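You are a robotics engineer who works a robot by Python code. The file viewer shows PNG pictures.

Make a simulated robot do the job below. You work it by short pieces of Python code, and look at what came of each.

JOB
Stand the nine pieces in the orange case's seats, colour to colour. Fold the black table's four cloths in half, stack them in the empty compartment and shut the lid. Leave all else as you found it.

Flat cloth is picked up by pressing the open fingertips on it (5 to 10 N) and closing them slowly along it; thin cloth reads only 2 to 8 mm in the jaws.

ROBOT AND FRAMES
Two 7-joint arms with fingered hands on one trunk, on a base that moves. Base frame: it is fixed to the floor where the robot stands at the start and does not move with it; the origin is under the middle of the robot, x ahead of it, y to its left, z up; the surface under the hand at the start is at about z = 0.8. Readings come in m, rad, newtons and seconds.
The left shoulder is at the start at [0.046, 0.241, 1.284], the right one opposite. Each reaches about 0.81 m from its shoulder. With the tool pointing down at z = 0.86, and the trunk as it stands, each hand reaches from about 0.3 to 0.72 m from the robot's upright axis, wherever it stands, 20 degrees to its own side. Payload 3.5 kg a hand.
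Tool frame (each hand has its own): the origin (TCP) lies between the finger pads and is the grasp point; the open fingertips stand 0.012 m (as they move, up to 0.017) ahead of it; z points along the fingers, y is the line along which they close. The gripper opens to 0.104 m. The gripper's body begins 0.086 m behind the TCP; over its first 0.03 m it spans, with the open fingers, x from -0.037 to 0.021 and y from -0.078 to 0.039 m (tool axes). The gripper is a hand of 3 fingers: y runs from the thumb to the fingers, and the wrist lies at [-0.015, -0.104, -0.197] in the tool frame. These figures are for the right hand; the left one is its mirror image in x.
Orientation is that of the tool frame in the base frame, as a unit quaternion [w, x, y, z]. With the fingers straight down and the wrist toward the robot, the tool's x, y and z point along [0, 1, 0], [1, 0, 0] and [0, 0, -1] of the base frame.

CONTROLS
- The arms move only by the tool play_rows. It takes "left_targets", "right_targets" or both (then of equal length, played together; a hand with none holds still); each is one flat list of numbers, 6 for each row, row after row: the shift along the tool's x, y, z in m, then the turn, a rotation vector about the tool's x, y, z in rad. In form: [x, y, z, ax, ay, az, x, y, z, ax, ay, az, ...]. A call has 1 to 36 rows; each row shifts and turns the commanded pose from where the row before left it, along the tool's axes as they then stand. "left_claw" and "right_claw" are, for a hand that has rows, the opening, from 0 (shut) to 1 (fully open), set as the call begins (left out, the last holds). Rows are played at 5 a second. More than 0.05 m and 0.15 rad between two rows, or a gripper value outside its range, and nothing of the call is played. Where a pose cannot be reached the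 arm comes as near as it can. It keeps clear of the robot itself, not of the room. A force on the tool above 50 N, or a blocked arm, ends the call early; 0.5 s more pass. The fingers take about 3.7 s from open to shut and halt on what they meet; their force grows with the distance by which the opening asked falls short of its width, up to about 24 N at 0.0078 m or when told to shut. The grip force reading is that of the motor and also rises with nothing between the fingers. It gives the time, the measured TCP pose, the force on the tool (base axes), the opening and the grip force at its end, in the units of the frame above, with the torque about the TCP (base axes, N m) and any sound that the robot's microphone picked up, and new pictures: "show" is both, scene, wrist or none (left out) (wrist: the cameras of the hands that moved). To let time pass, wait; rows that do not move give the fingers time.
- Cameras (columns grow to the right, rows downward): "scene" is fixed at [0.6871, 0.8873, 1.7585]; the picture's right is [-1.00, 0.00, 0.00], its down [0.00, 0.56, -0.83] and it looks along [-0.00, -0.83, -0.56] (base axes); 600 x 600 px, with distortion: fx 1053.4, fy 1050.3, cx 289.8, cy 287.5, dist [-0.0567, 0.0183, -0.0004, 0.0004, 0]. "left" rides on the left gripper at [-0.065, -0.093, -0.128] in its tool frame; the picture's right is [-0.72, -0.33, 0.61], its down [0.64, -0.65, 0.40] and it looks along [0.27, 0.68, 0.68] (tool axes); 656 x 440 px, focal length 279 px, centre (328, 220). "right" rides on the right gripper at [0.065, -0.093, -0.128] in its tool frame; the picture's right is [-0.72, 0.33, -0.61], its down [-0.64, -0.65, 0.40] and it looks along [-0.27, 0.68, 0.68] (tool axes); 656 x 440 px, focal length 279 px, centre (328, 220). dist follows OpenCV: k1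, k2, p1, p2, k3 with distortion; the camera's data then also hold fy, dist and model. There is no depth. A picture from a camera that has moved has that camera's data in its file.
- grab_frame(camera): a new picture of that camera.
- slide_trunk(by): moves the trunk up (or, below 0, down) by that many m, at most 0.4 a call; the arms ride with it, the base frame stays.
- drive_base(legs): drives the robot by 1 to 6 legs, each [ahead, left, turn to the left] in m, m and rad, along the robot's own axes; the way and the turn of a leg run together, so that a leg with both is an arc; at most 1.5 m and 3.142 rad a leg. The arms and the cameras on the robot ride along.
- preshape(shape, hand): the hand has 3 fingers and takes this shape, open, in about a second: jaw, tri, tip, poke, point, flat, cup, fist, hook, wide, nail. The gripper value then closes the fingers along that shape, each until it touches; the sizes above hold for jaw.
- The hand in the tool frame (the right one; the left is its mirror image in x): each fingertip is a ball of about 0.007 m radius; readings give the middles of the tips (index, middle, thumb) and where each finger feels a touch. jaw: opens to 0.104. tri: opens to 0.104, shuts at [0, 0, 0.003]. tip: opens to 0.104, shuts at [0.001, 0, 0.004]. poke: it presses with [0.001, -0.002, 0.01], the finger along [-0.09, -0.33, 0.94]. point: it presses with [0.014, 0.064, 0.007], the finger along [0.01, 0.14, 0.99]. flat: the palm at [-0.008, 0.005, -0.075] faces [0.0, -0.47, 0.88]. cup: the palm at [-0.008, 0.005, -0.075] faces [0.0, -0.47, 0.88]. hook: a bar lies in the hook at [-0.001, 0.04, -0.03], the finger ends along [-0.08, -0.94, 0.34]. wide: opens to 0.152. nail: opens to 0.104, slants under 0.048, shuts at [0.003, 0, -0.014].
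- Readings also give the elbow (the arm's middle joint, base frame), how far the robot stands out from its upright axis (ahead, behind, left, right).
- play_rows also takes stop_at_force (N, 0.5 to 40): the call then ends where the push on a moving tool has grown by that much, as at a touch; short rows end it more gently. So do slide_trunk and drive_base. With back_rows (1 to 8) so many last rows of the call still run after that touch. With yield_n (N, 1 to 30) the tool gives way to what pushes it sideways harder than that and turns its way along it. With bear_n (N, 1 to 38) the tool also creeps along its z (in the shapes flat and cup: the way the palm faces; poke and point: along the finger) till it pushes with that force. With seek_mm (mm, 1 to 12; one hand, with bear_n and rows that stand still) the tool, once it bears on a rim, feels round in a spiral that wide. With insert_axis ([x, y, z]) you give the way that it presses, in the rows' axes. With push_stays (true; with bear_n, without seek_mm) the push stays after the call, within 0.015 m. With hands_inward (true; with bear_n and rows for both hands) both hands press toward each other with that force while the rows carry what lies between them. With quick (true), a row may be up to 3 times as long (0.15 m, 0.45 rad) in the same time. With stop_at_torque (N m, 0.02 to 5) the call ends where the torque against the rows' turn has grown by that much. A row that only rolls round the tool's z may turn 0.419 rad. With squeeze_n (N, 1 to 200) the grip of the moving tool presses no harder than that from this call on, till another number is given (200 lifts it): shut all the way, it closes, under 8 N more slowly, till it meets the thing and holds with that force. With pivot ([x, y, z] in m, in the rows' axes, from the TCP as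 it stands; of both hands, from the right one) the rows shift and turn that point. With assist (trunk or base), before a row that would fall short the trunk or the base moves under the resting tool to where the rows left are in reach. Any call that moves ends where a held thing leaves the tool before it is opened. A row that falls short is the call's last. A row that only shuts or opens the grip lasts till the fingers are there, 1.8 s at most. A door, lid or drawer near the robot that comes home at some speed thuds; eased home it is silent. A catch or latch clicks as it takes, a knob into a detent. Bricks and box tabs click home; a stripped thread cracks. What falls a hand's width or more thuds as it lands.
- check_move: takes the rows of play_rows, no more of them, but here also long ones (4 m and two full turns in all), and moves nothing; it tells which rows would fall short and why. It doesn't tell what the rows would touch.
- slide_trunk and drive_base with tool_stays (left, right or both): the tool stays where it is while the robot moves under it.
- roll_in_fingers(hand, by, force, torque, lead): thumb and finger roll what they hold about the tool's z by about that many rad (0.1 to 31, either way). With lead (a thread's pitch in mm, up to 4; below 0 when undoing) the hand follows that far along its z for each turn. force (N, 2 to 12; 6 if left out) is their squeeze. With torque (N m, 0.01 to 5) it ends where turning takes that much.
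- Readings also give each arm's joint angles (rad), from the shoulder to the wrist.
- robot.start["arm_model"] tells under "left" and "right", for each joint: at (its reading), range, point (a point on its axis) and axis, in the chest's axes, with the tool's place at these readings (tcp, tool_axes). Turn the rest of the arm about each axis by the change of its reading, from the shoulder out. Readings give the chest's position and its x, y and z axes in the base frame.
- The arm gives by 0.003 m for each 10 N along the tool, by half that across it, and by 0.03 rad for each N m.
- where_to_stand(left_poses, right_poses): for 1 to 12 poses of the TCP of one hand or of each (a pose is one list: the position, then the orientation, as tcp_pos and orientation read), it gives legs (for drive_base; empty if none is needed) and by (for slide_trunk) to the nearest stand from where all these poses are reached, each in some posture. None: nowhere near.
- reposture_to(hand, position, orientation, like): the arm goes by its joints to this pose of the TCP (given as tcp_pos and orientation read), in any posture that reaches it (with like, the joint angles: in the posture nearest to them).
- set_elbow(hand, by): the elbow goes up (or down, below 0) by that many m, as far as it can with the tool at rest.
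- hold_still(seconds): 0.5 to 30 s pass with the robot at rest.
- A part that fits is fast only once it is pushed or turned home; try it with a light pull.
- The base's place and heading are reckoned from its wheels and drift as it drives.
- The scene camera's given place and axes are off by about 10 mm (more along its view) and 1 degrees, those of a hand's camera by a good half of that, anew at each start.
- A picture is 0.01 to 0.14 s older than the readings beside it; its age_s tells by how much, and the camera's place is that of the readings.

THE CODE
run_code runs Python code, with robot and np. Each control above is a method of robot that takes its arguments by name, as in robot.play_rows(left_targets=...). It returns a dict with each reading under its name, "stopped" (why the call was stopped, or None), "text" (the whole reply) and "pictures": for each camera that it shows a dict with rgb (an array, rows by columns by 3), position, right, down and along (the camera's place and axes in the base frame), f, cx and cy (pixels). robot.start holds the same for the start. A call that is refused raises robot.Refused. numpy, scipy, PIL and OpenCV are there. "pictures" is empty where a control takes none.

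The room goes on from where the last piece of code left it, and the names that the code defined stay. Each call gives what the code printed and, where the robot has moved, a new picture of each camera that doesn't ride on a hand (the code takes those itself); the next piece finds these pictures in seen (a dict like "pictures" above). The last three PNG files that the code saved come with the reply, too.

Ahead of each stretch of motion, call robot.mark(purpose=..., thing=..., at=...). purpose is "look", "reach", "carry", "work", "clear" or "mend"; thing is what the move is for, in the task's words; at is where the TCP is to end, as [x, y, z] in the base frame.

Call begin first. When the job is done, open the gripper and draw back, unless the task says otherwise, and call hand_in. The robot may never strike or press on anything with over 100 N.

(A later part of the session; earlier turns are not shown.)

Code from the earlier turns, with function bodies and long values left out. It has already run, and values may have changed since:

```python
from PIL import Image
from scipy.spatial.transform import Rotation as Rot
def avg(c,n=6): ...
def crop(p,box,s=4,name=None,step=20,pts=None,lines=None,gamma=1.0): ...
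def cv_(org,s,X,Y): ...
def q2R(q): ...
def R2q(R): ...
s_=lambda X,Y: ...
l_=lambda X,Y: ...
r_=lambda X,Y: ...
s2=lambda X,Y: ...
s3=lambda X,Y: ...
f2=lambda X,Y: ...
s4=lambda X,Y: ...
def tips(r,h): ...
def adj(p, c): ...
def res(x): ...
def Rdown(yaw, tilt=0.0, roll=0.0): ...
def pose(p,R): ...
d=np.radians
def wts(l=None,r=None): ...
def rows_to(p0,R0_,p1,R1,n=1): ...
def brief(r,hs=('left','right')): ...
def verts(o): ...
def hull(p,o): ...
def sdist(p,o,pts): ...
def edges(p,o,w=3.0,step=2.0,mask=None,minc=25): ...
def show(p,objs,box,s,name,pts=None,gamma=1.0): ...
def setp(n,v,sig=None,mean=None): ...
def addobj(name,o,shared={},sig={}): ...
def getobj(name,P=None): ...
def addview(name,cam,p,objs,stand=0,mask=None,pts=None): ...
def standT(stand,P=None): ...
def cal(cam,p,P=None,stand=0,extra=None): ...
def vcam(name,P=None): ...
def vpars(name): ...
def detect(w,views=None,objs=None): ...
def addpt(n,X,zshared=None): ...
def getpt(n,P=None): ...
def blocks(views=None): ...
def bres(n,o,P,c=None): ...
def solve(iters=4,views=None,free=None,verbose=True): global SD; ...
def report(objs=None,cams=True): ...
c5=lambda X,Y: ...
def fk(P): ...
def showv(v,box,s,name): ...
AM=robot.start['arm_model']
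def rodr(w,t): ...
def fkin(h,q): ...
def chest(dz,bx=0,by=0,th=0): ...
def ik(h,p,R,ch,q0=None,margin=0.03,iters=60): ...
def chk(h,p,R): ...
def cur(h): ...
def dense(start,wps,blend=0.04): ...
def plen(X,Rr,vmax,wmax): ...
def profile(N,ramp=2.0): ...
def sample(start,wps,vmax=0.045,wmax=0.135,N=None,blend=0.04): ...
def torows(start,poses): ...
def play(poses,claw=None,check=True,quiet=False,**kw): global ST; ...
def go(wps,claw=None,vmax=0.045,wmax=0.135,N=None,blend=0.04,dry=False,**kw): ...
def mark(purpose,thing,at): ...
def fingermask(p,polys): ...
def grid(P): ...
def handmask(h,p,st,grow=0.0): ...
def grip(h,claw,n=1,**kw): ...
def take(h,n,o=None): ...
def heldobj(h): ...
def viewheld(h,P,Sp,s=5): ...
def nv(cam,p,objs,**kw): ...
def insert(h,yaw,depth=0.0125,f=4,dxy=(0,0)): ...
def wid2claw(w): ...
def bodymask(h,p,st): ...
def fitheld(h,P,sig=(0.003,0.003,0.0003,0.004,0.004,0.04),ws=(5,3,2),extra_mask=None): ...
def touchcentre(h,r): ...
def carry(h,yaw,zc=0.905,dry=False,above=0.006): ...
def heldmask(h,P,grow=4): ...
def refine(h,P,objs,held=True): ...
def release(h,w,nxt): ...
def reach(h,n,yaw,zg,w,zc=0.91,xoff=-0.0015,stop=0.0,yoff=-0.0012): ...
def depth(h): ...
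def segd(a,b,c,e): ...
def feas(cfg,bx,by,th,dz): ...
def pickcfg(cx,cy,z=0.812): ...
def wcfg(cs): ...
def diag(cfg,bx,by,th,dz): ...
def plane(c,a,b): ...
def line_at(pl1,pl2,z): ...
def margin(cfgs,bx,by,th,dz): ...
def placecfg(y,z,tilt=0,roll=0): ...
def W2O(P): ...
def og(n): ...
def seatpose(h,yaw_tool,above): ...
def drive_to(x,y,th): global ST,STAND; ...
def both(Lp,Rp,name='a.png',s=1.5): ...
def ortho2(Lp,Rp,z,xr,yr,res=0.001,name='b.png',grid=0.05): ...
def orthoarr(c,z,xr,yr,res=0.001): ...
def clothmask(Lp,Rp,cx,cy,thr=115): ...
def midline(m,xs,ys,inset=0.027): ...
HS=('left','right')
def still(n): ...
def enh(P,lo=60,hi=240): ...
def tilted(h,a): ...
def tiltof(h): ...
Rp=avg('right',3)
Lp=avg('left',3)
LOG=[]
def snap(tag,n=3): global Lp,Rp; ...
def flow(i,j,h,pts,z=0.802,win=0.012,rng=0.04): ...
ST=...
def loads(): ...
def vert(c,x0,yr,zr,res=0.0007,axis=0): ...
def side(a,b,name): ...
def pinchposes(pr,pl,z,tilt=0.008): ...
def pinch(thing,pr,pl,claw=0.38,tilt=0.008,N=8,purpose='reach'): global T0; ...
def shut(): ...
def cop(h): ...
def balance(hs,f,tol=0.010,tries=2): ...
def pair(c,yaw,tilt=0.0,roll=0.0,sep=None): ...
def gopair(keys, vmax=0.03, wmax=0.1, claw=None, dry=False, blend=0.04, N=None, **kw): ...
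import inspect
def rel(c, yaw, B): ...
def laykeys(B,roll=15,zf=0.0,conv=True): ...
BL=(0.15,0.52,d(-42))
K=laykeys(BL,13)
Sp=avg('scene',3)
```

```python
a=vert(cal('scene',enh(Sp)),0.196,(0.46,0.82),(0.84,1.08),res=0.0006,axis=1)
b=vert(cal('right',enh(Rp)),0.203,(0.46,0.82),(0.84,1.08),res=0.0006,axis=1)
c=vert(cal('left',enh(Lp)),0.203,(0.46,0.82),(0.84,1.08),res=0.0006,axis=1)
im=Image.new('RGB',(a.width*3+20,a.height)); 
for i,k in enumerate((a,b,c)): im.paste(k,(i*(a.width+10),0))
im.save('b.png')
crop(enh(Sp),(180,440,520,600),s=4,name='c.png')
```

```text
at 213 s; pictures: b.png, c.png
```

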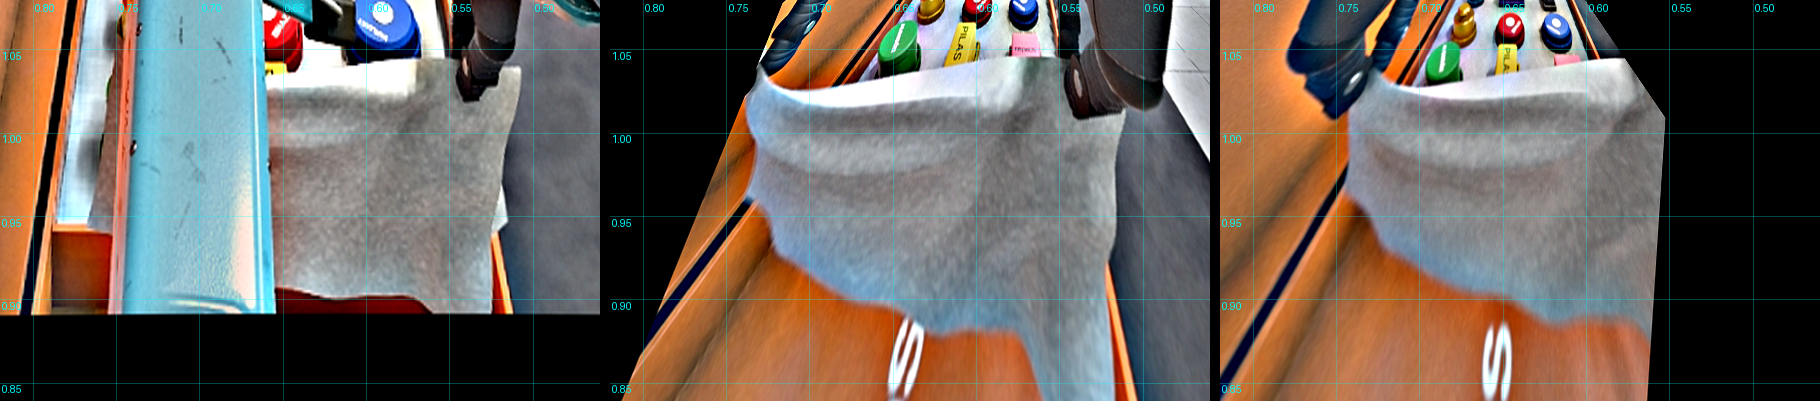

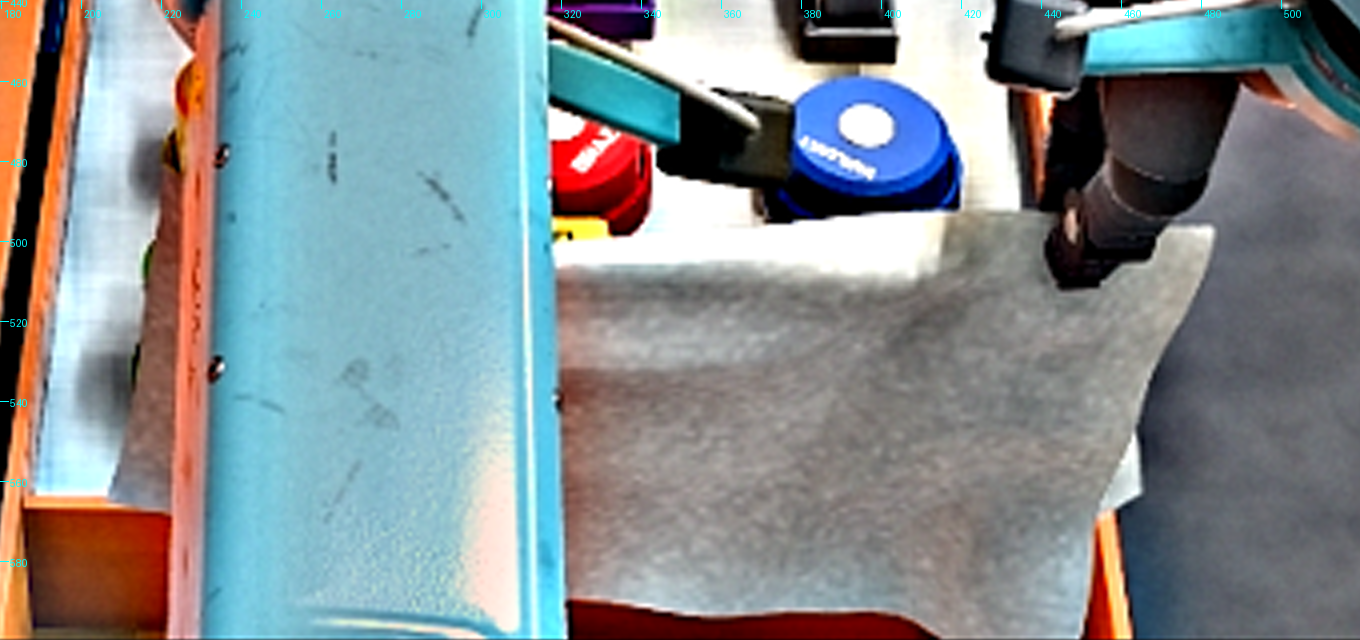

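```python
def layK(cx,oy,zf=0.0,roll=13,yaw=-91,L=0.13):
    # oy: odom minus world in y; zf: height of what already lies there
    z0=0.806+zf
    K=[((cx,0.182+oy,0.86+L),0.02),((cx,0.146+oy,z0+L+0.008),0.004),((cx,0.198+oy,z0+0.108),0.02),((cx,0.233+oy,z0+0.072),0.02),((cx,0.259+oy,z0+0.024),None)]
    return [(np.array(c),d(yaw),0.0,d(roll))+((b,) if b else ()) for c,b in K]
K=layK(0.6565,0.006)
ps=gopair(K,dry=True,vmax=0.025)
print(np.array([p for p,R in ps['right']]).round(3))
mark('carry','white cloth',ps['right'][-1][0])
gopair(K,vmax=0.025)
print([ST[h+'_fingertips'] for h in HS])
snap('laid',2); both(Lp,Rp)
```

```text
13 every row is in reach

[[0.543 0.2   1.032]
 [0.551 0.196 1.013]
 [0.558 0.189 0.992]
 [0.561 0.176 0.972]
 [0.561 0.161 0.953]
 [0.561 0.166 0.937]
 [0.561 0.187 0.925]
 [0.561 0.207 0.911]
 [0.561 0.225 0.894]
 [0.561 0.24  0.876]
 [0.561 0.253 0.855]
 [0.561 0.263 0.837]
 [0.561 0.267 0.83 ]]
left n=13 t=219.6 stop=None p=[0.7526 0.263  0.8299] err=[ 0.2393 -0.3267 -0.1   ] rot=[-0.0022  0.0005  0.0011] F=[0.3, -0.1, 0.6] w=0.0 g=4.5
right n=13 t=219.6 stop=None p=[0.5607 0.2661 0.8304] err=[ 0.0607 -0.5733  0.4   ] rot=[ 0.     -0.0017 -0.0007] F=[-0.1, 0.1, 0.8] w=0.0061 g=4.6
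    ["left joints allow a turn about the tool's z of: [1.396, -0.873]", "right joints allow a turn about the tool's z of: [0.698, -4.363]"]
[[[-0.0037, -0.0011, 0.0029], [0.0088, -0.0017, -0.057], [0.0018, -0.014, 0.0027]], [[0.0009, 0.007, 0.003], [-0.0086, -0.002, -0.0558], [0.0011, -0.0072, 0.0015]]]
at 220 s; pictures: scene, a.png
```

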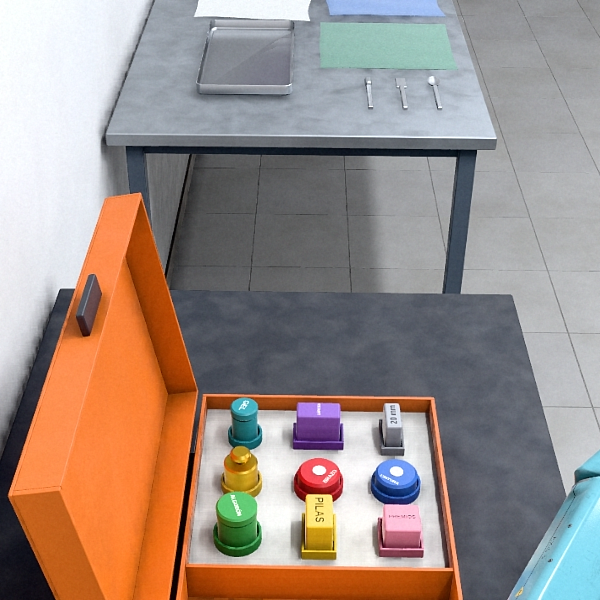

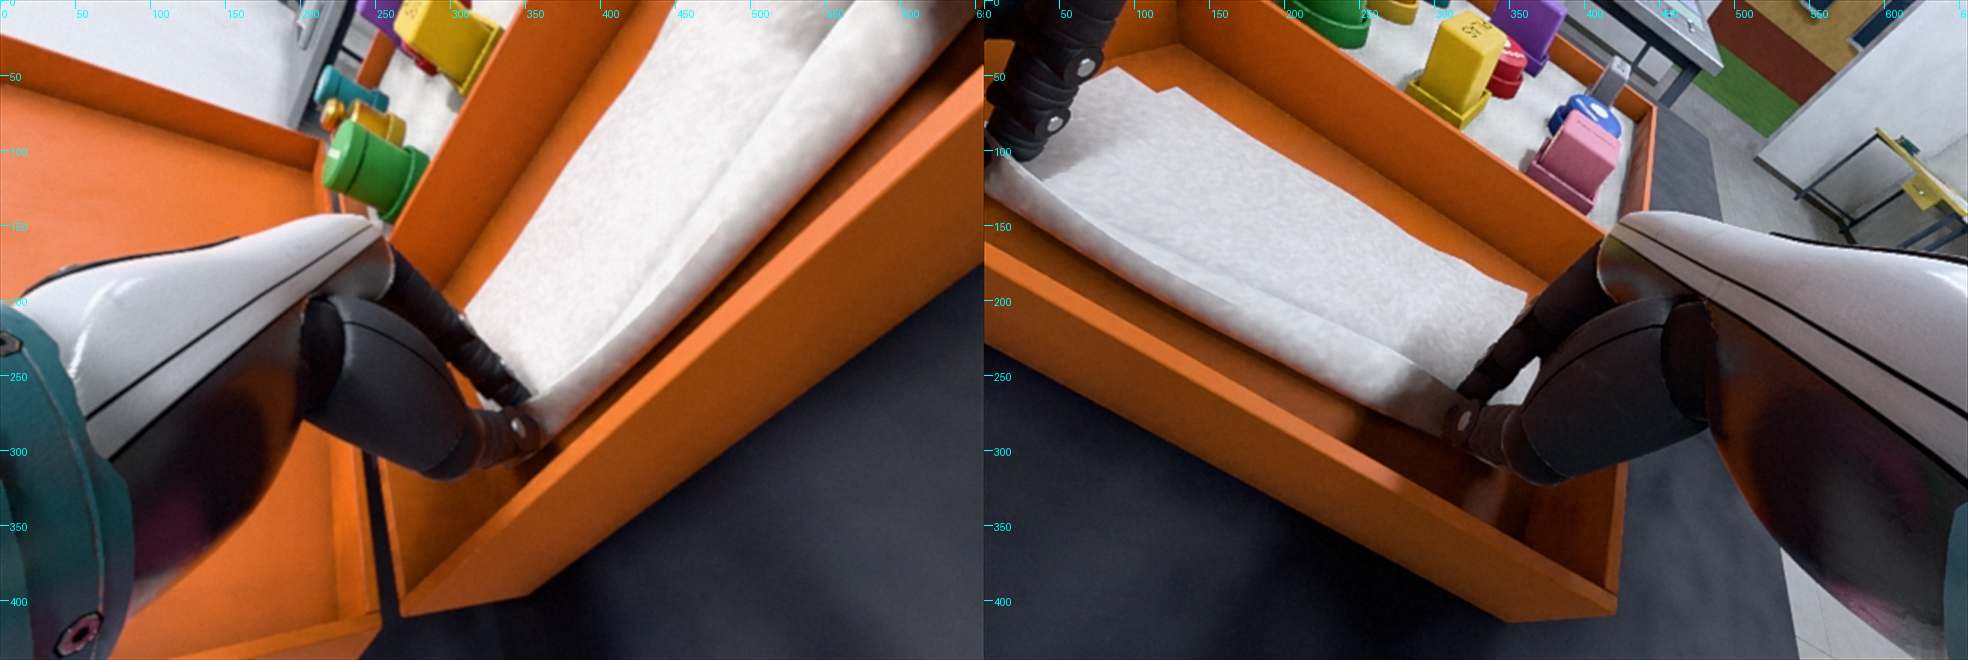

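```python
ortho2(enh(Lp),enh(Rp),0.81,(0.49,0.83),(0.1,0.33),res=0.0004)
```

```text
at 220 s; pictures: b.png
```

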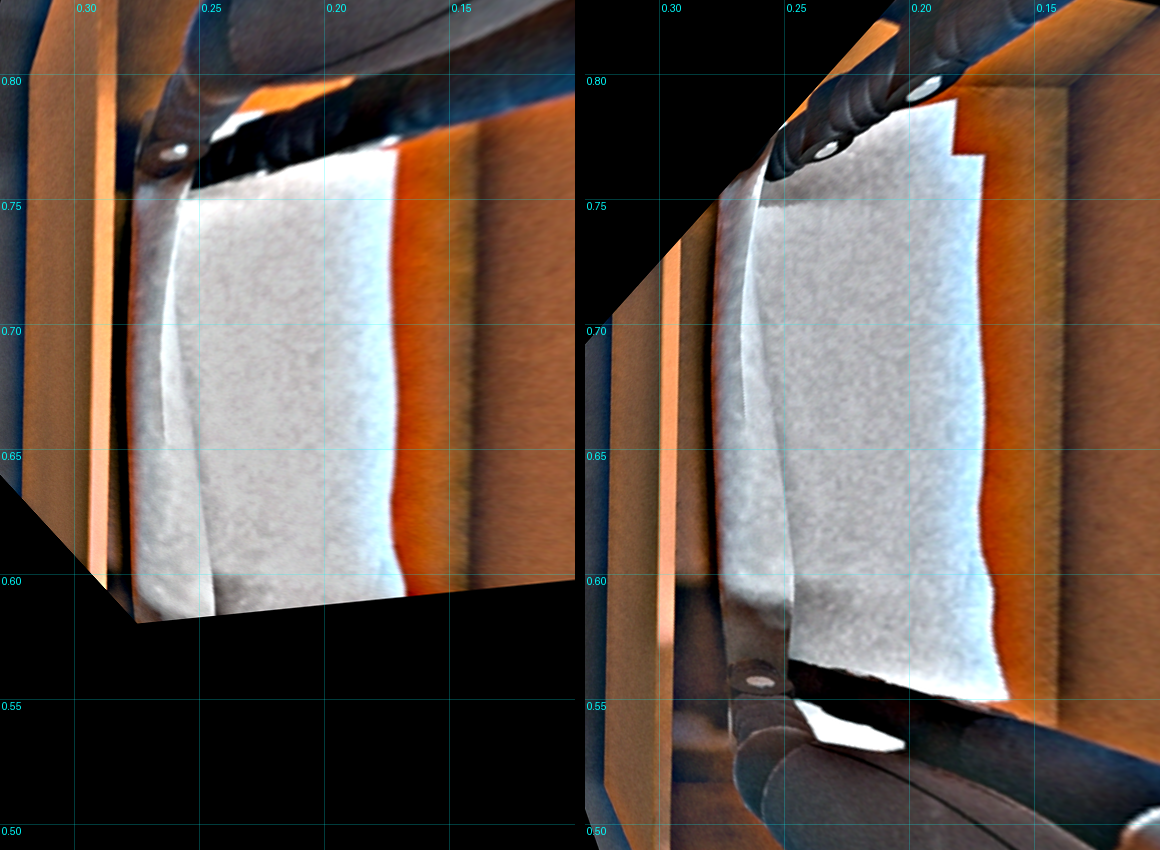

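```python
print(AM['right']['range'], ST['right_joint angles'], ST['left_joint angles'])
K=[(np.array([0.6565,0.275,0.825]),d(-91),d(-9),d(13))]
gopair(K,dry=True,N=3)
mark('carry','white cloth',[0.561,0.277,0.825])
gopair(K,N=3)
mark('clear','white cloth',[0.55,0.26,0.975])
P0={h:cur(h) for h in HS}
play({h:[P0[h]]*3 for h in HS},claw={h:0.16 for h in HS},check=False)
print([ST[h+'_fingertips'] for h in HS])
gopair([(np.array([0.6565,0.272,0.87]),d(-91),d(-5),d(13),0.02),(np.array([0.64,0.265,0.975]),d(-85),0,d(10))],vmax=0.035)
snap('white_released',3); both(Lp,Rp)
ortho2(enh(Lp),enh(Rp),0.81,(0.49,0.83),(0.1,0.33),res=0.0004)
```

```text
[[-1.15192, 2.96706], [-0.40143, 2.56563], [-2.56563, 2.56563], [0.03491, 2.51327], [-2.86234, 2.86234], [-2.00713, 2.00713], [-3.00197, 3.00197]] [1.546, -0.213, -1.742, 1.464, 0.846, -1.862, 2.597] [1.562, 0.82, -1.625, 1.571, 1.232, -0.709, -0.052]
4 every row is in reach

left n=4 t=224.6 stop=None p=[0.7524 0.2725 0.825 ] err=[ 0.0393 -0.8267  0.    ] rot=[ 0.0019 -0.0051  0.0009] F=[0.7, 0.2, -0.2] w=0.0 g=4.5
right n=4 t=224.6 stop=None p=[0.5608 0.2765 0.8244] err=[ 0.1607 -0.1733 -0.6   ] rot=[-0.0041  0.0012  0.0007] F=[-0.6, 0.1, 1.0] w=0.0061 g=3.8
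    ["left joints allow a turn about the tool's z of: [1.222, -0.873]", "right joints allow a turn about the tool's z of: [0.873, -6.283]"]
left n=3 t=226.0 stop=None p=[0.7524 0.2726 0.8249] err=[ 0.   0.1 -0.1] rot=[-0.002   0.     -0.0002] F=[0.5, -0.1, -0.3] w=0.0174 g=0.1
right n=3 t=226.0 stop=None p=[0.5609 0.2768 0.8244] err=[0.1 0.3 0. ] rot=[-0.002   0.     -0.0002] F=[-0.7, 0.2, 0.3] w=0.0154 g=0.1
    ['left_mean force: [0.62, 0.04, -0.06]', 'right_mean force: [-0.67, 0.16, 0.6]', "left joints allow a turn about the tool's z of: [1.222, -0.873]", "right joints allow a turn about the tool's z of: [0.873, -6.283]"]
[[[0.0005, 0.0158, 0.0035], [0.0081, -0.0046, -0.0461], [-0.0001, -0.0163, 0.003]], [[-0.0004, 0.0146, 0.0039], [-0.009, -0.0038, -0.0491], [0.0002, -0.015, 0.0027]]]
left n=6 t=227.7 stop=None p=[0.7368 0.2735 0.9751] err=[1.2895 0.1439 0.1   ] rot=[ 0.0005  0.0001 -0.0008] F=[0.2, 0.1, -0.2] w=0.0174 g=0.0
right n=6 t=227.7 stop=None p=[0.5448 0.2557 0.9746] err=[ 0.3105 -0.9439 -0.4   ] rot=[ 0.0026 -0.0038 -0.0007] F=[-0.3, 0.3, 0.5] w=0.0154 g=0.0
    ["left joints allow a turn about the tool's z of: [1.745, -3.142]", "right joints allow a turn about the tool's z of: [1.047, -4.887]"]
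at 228 s; pictures: scene, a.png, b.png
```

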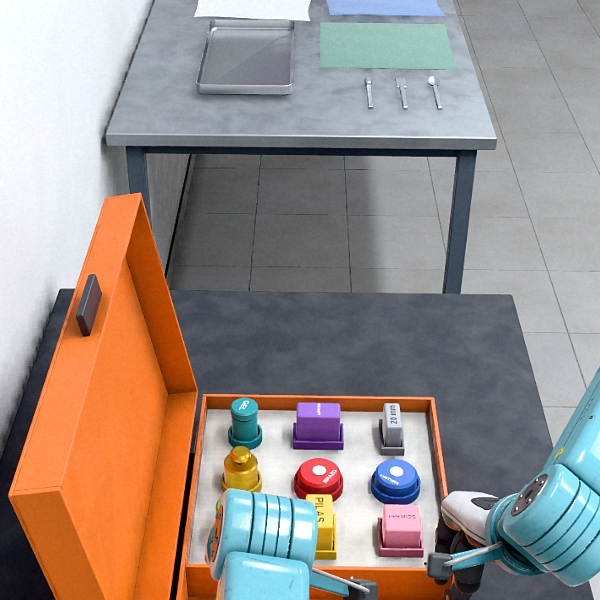

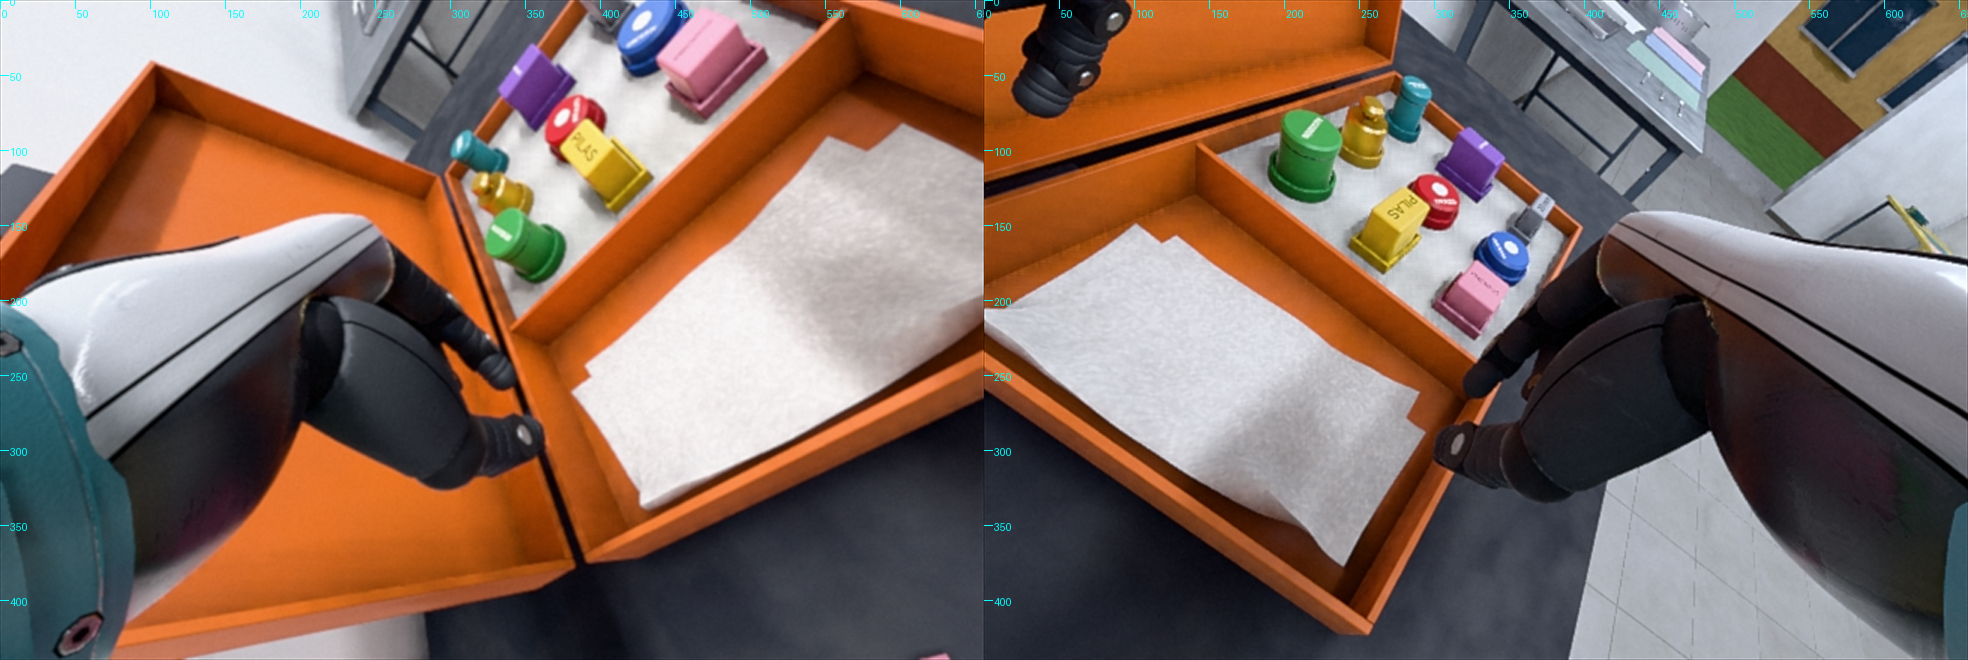

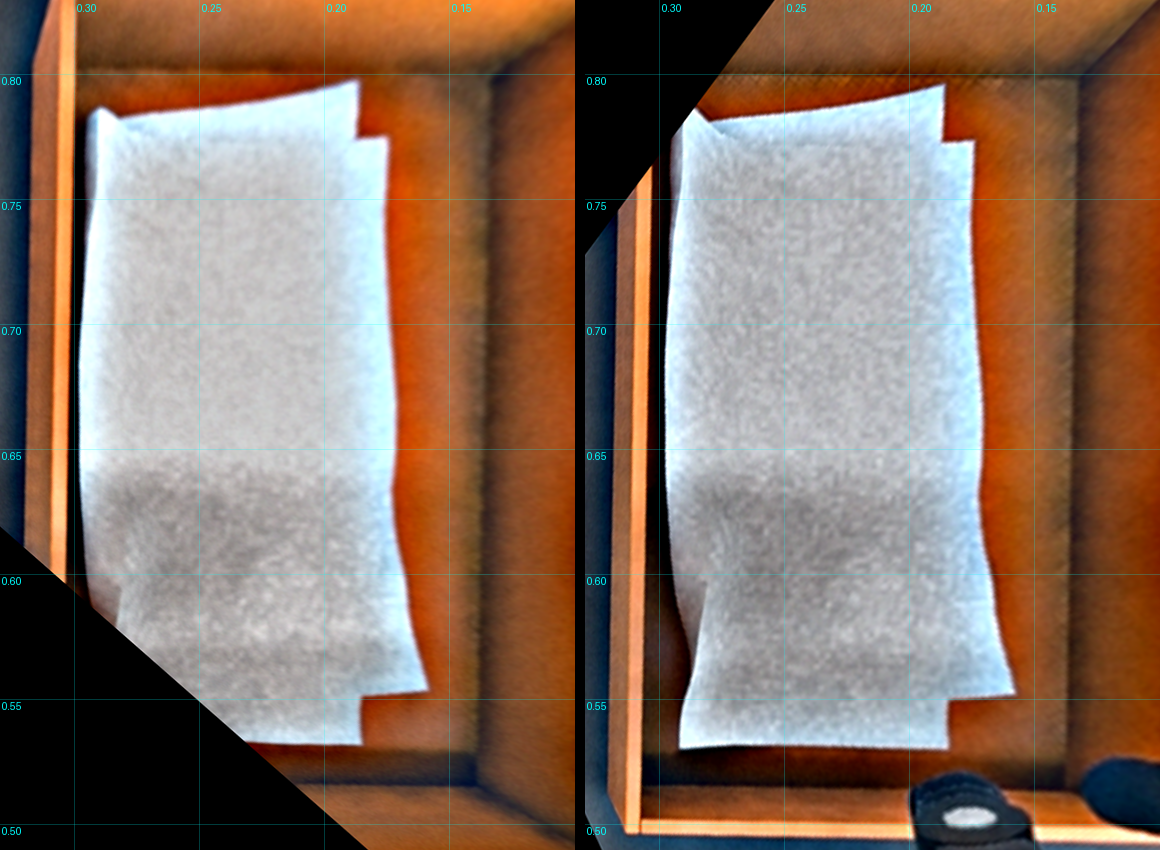

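```python
BP=(0.15,0.515,0.0)
SEP=0.198
c,y=rel((0.675,0.51,0.975),d(-3),BP)
mark('reach','pink cloth',[0.826,0.409,0.815])
gopair([(c,y,0,0)],vmax=0.04,wmax=0.13,claw={h:0.38 for h in HS})
drive_to(*BP)
snap('pink_look',3); both(Lp,Rp)
ortho2(Lp,Rp,0.802,(0.62,1.04),(0.28,0.74),res=0.0006)
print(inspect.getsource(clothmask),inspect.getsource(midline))
```

```text
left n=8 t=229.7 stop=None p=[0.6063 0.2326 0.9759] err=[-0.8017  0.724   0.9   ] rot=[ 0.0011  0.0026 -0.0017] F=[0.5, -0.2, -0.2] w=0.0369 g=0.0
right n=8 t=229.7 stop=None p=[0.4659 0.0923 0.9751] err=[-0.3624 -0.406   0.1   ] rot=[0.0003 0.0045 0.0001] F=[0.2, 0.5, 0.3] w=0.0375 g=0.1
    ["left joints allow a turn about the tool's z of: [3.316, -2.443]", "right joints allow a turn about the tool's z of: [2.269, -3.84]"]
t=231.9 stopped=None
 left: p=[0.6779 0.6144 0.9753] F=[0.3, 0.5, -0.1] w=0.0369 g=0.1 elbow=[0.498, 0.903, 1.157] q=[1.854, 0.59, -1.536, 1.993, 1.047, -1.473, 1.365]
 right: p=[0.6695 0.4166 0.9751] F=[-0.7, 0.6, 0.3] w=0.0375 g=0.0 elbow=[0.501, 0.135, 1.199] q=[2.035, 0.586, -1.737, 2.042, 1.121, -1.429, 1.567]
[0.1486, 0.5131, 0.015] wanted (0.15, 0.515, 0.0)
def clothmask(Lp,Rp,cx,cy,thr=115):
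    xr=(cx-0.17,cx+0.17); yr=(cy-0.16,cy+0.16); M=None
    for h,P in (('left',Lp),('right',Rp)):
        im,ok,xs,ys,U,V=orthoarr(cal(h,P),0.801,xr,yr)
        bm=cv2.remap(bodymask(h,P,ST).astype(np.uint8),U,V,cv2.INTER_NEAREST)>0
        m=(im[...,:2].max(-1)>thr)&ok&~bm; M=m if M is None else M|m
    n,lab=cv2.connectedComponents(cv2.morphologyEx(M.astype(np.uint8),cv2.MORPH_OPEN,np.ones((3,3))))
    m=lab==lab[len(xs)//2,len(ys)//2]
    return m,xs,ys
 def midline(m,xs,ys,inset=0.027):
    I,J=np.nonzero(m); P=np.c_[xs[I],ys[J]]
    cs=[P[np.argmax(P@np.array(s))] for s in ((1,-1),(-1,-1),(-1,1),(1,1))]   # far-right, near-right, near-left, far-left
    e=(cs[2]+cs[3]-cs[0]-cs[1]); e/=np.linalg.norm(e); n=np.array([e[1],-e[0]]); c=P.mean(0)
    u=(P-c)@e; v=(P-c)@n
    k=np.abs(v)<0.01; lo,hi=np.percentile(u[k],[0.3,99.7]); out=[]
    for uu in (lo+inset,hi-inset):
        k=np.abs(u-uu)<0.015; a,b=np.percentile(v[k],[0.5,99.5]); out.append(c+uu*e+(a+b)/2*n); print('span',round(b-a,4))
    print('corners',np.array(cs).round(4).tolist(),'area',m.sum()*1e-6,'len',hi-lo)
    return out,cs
at 232 s; pictures: scene, a.png, b.png
```

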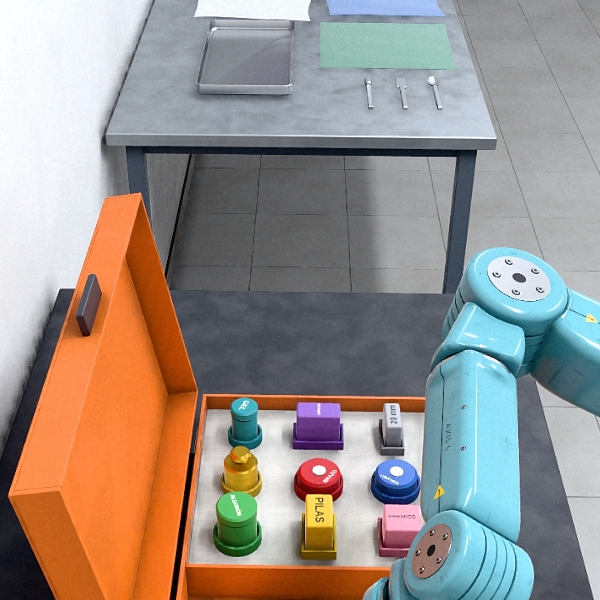

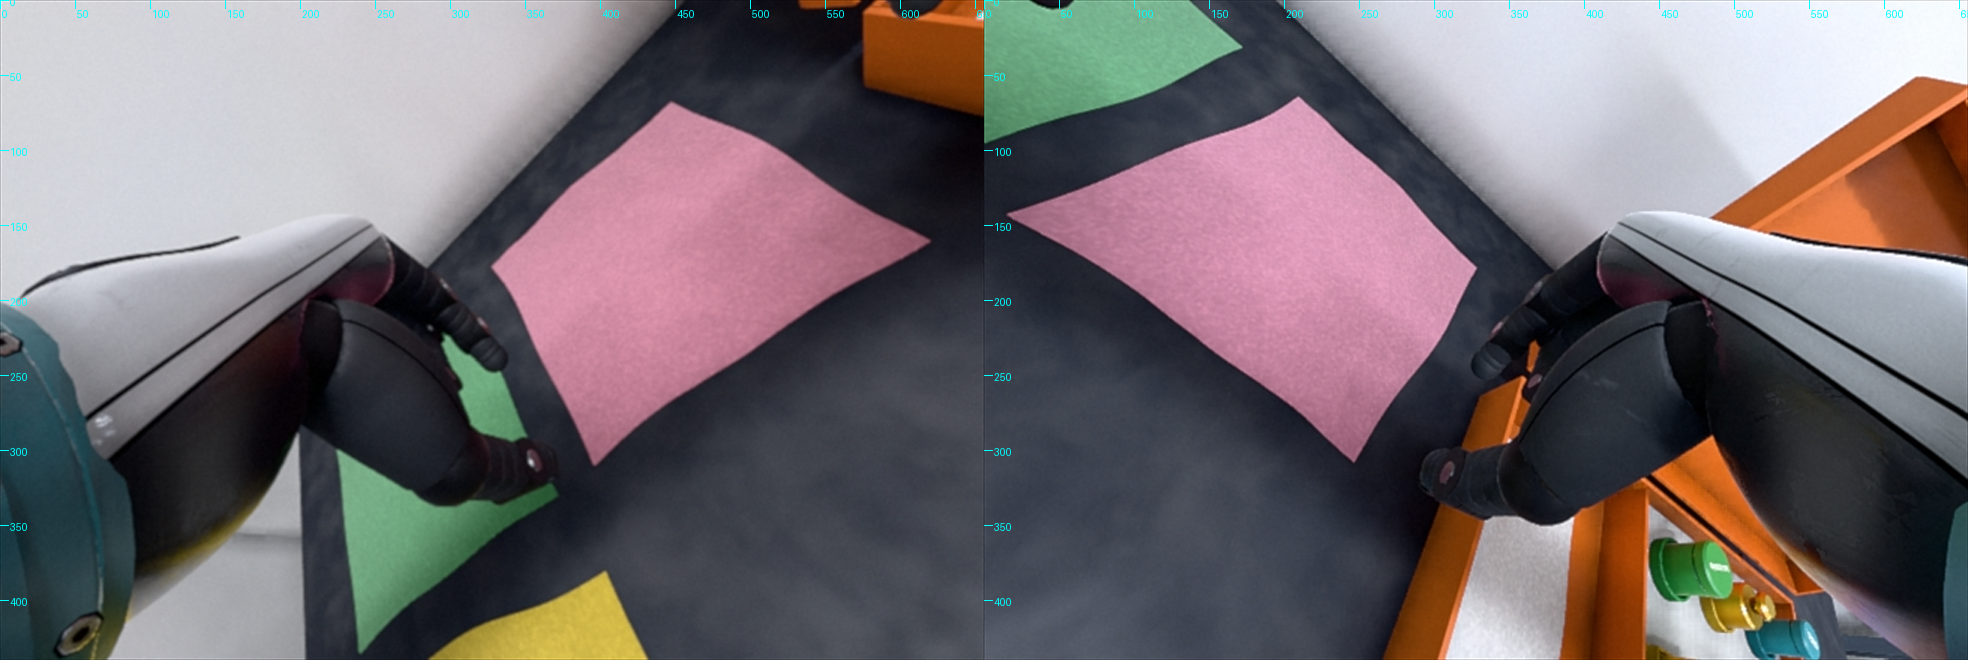

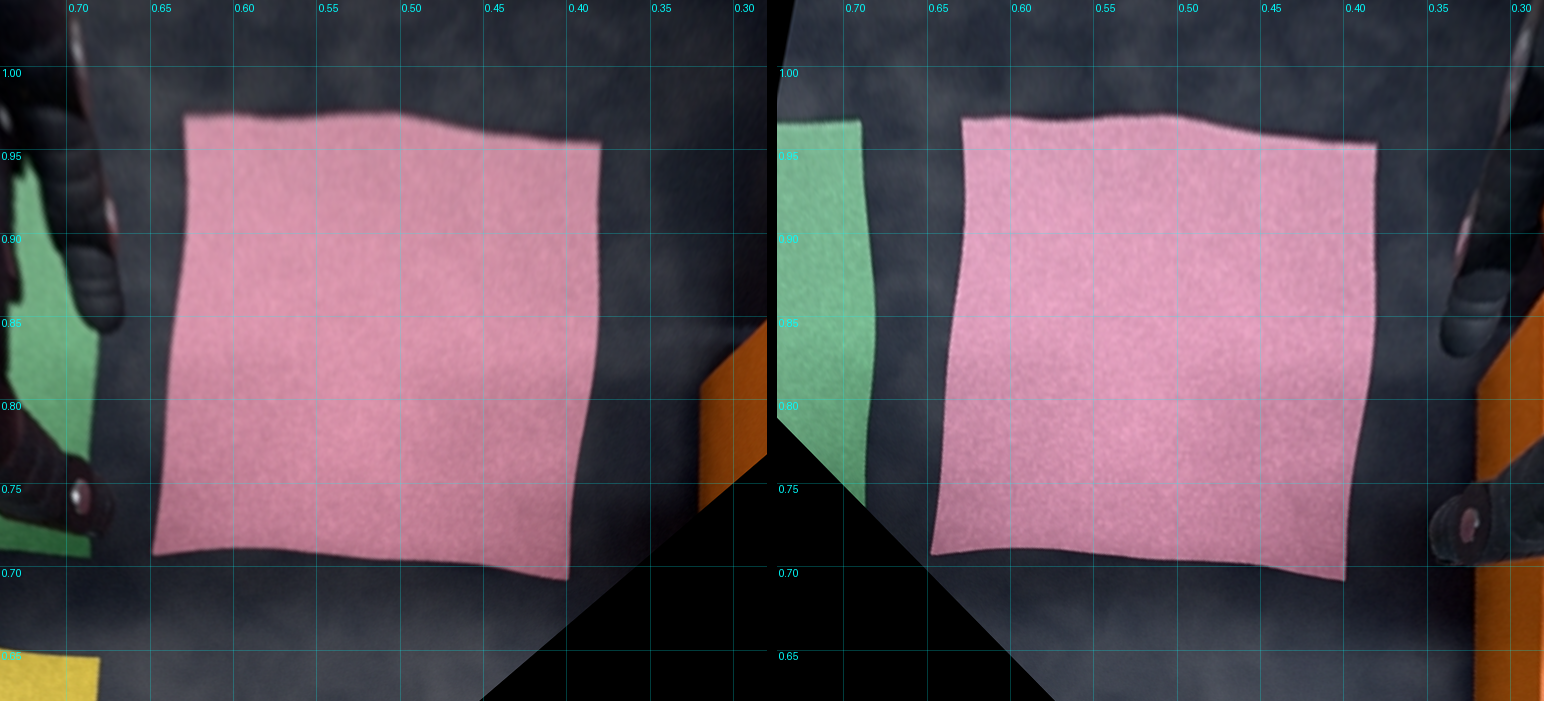

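```python
m,xs,ys=clothmask(Lp,Rp,0.835,0.515)
(pr,pl),cs=midline(m,xs,ys); print(pr,pl,np.linalg.norm(pl-pr))
PP=pinchposes(pr,pl,0.8155,0.002)
go({h:[(p+[0,0,0.035],R,0.025),(p,R)] for h,(p,R) in PP.items()},dry=True,vmax=0.035)
for tag,a,b,S in LOG[-16:]:
    print(tag,S['t'],[ (np.round(S[h+'_tcp_pos'][2],4),S[h+'_fingertips'][0],S[h+'_fingertips'][2],S[h+'_force'][2]) for h in HS])
```

```text
span 0.2592
span 0.2599
corners [[0.954, 0.38], [0.693, 0.4], [0.709, 0.648], [0.971, 0.629]] area 0.06582199999999999 len 0.2537936944824679
[0.8261 0.4101] [0.8419 0.6093] 0.1998095691493185
9 every row is in reach
left fingertips at the last pose, as now bent (base frame): [[0.869, 0.607, 0.812], [0.839, 0.618, 0.863], [0.814, 0.612, 0.813]]
right fingertips at the last pose, as now bent (base frame): [[0.853, 0.407, 0.812], [0.822, 0.401, 0.863], [0.8, 0.411, 0.813]]
lifted 158.8 [(np.float64(0.8486), [-0.0004, 0.0106, 0.003], [-0.001, -0.0039, 0.0017], -0.3), (np.float64(0.8491), [0.0027, 0.0032, 0.0043], [0.0005, -0.0118, 0.0044], -0.4)]
hang 161.8 [(np.float64(1.04), [-0.0004, 0.0106, 0.003], [-0.001, -0.0039, 0.0017], 0.2), (np.float64(1.0398), [0.0027, 0.0032, 0.0043], [0.0005, -0.0118, 0.0044], 0.4)]
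hang2 161.8 [(np.float64(1.04), [-0.0004, 0.0106, 0.003], [-0.001, -0.0039, 0.0017], 0.2), (np.float64(1.0398), [0.0027, 0.0032, 0.0043], [0.0005, -0.0118, 0.0044], 0.4)]
laid 170.1 [(np.float64(0.8255), [-0.0004, 0.0106, 0.003], [-0.0019, -0.004, 0.0019], 0.5), (np.float64(0.8266), [0.0027, 0.0032, 0.0043], [-0.0003, -0.0109, 0.0034], 0.5)]
over 173.6 [(np.float64(0.9303), [0.0002, 0.0298, 0.0038], [0.0002, -0.0309, 0.0021], 0.0), (np.float64(0.9296), [0.0001, 0.03, 0.004], [0.0002, -0.0309, 0.0028], -0.1)]
pressed 177.0 [(np.float64(0.8131), [0.0001, 0.0267, 0.0046], [0.0004, -0.0268, 0.0032], 6.5), (np.float64(0.8127), [-0.0001, 0.0274, 0.0036], [0.0001, -0.0284, 0.0027], 6.8)]
closed 180.3 [(np.float64(0.8119), [-0.0024, -0.0014, 0.0021], [-0.0006, -0.0159, 0.0018], 1.4), (np.float64(0.8122), [0.0034, -0.0061, 0.001], [0.0002, -0.0163, 0.003], 2.2)]
pressed 186.8 [(np.float64(0.8122), [-0.0048, -0.0009, 0.0029], [0.0002, -0.0149, 0.0031], 2.9), (np.float64(0.8119), [-0.0006, 0.0253, 0.0047], [0.0011, -0.0257, 0.0018], 4.3)]
closed 190.2 [(np.float64(0.8122), [-0.0048, -0.0009, 0.0029], [0.0002, -0.0149, 0.0031], 3.6), (np.float64(0.8109), [0.002, 0.0113, 0.0024], [0.0007, -0.0064, 0.0], 8.1)]
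lifted 193.2 [(np.float64(0.857), [-0.007, -0.0049, 0.0013], [0.0039, -0.0127, 0.0012], -0.6), (np.float64(0.8553), [0.0012, 0.0077, 0.0034], [0.002, -0.0063, 0.0016], -0.3)]
hang 195.6 [(np.float64(0.976), [-0.0037, -0.0011, 0.0029], [0.0049, -0.0136, 0.0026], -0.3), (np.float64(0.9762), [0.001, 0.0084, 0.0028], [0.0011, -0.0072, 0.0015], -0.1)]
now 195.6 [(np.float64(0.976), [-0.0037, -0.0011, 0.0029], [0.0049, -0.0136, 0.0026], -0.3), (np.float64(0.9762), [0.001, 0.0084, 0.0028], [0.0011, -0.0072, 0.0015], -0.1)]
over 208.8 [(np.float64(1.0407), [-0.0037, -0.0011, 0.0029], [0.0018, -0.014, 0.0027], 0.2), (np.float64(1.0392), [0.0009, 0.007, 0.003], [0.0011, -0.0072, 0.0015], 0.2)]
laid 219.6 [(np.float64(0.8299), [-0.0037, -0.0011, 0.0029], [0.0018, -0.014, 0.0027], 0.6), (np.float64(0.8304), [0.0009, 0.007, 0.003], [0.0011, -0.0072, 0.0015], 0.8)]
white_released 227.7 [(np.float64(0.9751), [0.0005, 0.0158, 0.0035], [0.0003, -0.0163, 0.0024], -0.2), (np.float64(0.9746), [-0.0004, 0.0146, 0.0039], [0.0002, -0.015, 0.0027], 0.5)]
pink_look 231.9 [(np.float64(0.9753), [-0.0002, 0.0273, 0.0045], [-0.0005, -0.0278, 0.0027], -0.1), (np.float64(0.9751), [-0.0001, 0.027, 0.0044], [0.0003, -0.0274, 0.0029], 0.3)]
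at 232 s; pictures: scene
```

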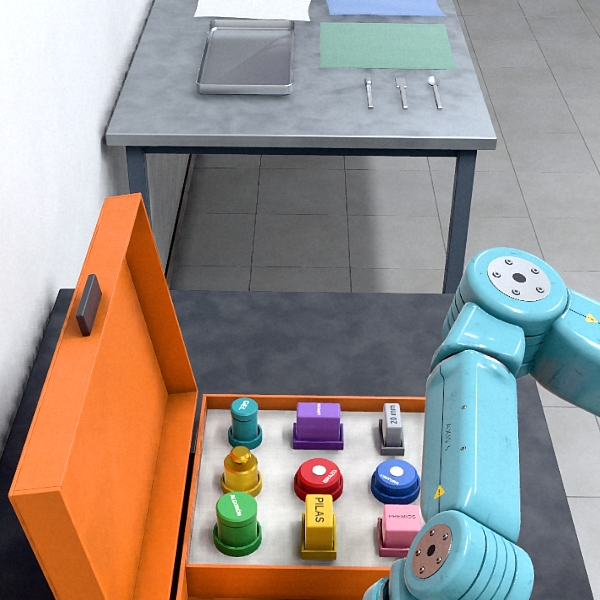

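```python
pinch('pink cloth',pr,pl,claw=0.38,tilt=0.002,N=9)
print([round(cop(h),4) for h in HS]); both(Lp,Rp)
```

```text
right n=10 t=234.3 stop=None p=[0.8262 0.4093 0.8157] err=[ 0.0857 -0.7728  0.2   ] rot=[-0.0014 -0.0022  0.0011] F=[-0.1, -0.1, 0.3] w=0.0376 g=0.0
left n=10 t=234.3 stop=None p=[0.842  0.6093 0.8156] err=[0.1357 0.0394 0.1   ] rot=[0.003  0.0019 0.0054] F=[0.2, 0.5, 0.0] w=0.037 g=0.0
    ["left joints allow a turn about the tool's z of: [0.873, -0.873]", "right joints allow a turn about the tool's z of: [1.047, -0.698]"]
left n=5 t=235.6 stop=None p=[0.8425 0.6092 0.8123] err=[ 0.5 -0.1 -3.3] rot=[-0.0016 -0.0042 -0.    ] F=[-0.3, 1.1, 6.6] w=0.0389 g=0.2
right n=5 t=235.6 stop=None p=[0.8266 0.4093 0.8122] err=[ 0.4  0.  -3.5] rot=[ 0.0014 -0.0015  0.0028] F=[-0.1, -0.2, 6.7] w=0.0383 g=0.2
    ['left_mean force: [-0.01, 0.66, 3.73]', 'left_touch: [-, -, [-0.0026, -0.0322, 0.0116]]', 'right_mean force: [-0.17, -0.03, 4.07]', 'right_touch: [[0.0032, 0.0291, 0.012], -, -]', "left joints allow a turn about the tool's z of: [0.873, -0.873]", "right joints allow a turn about the tool's z of: [0.873, -0.698]"]
  left dF [-0.5  0.6  6.6] dT [ 0.07 -0.04  0.02] [[-0.0002, 0.0273, 0.0045], [0.0081, -0.0046, -0.0461], [-0.0005, -0.0278, 0.0027]] [None, None, [-0.0026, -0.0322, 0.0116]] (0.0042, 0.0016)
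  right dF [ 0.  -0.1  6.4] dT [-0.05  0.12 -0.03] [[-0.0001, 0.027, 0.0044], [-0.0091, -0.0044, -0.0473], [0.0003, -0.0274, 0.0029]] [[0.0032, 0.0291, 0.012], None, None] (0.0057, 0.0002)
[np.float64(0.0062), np.float64(-0.0182)]
at 236 s; pictures: scene, a.png
```

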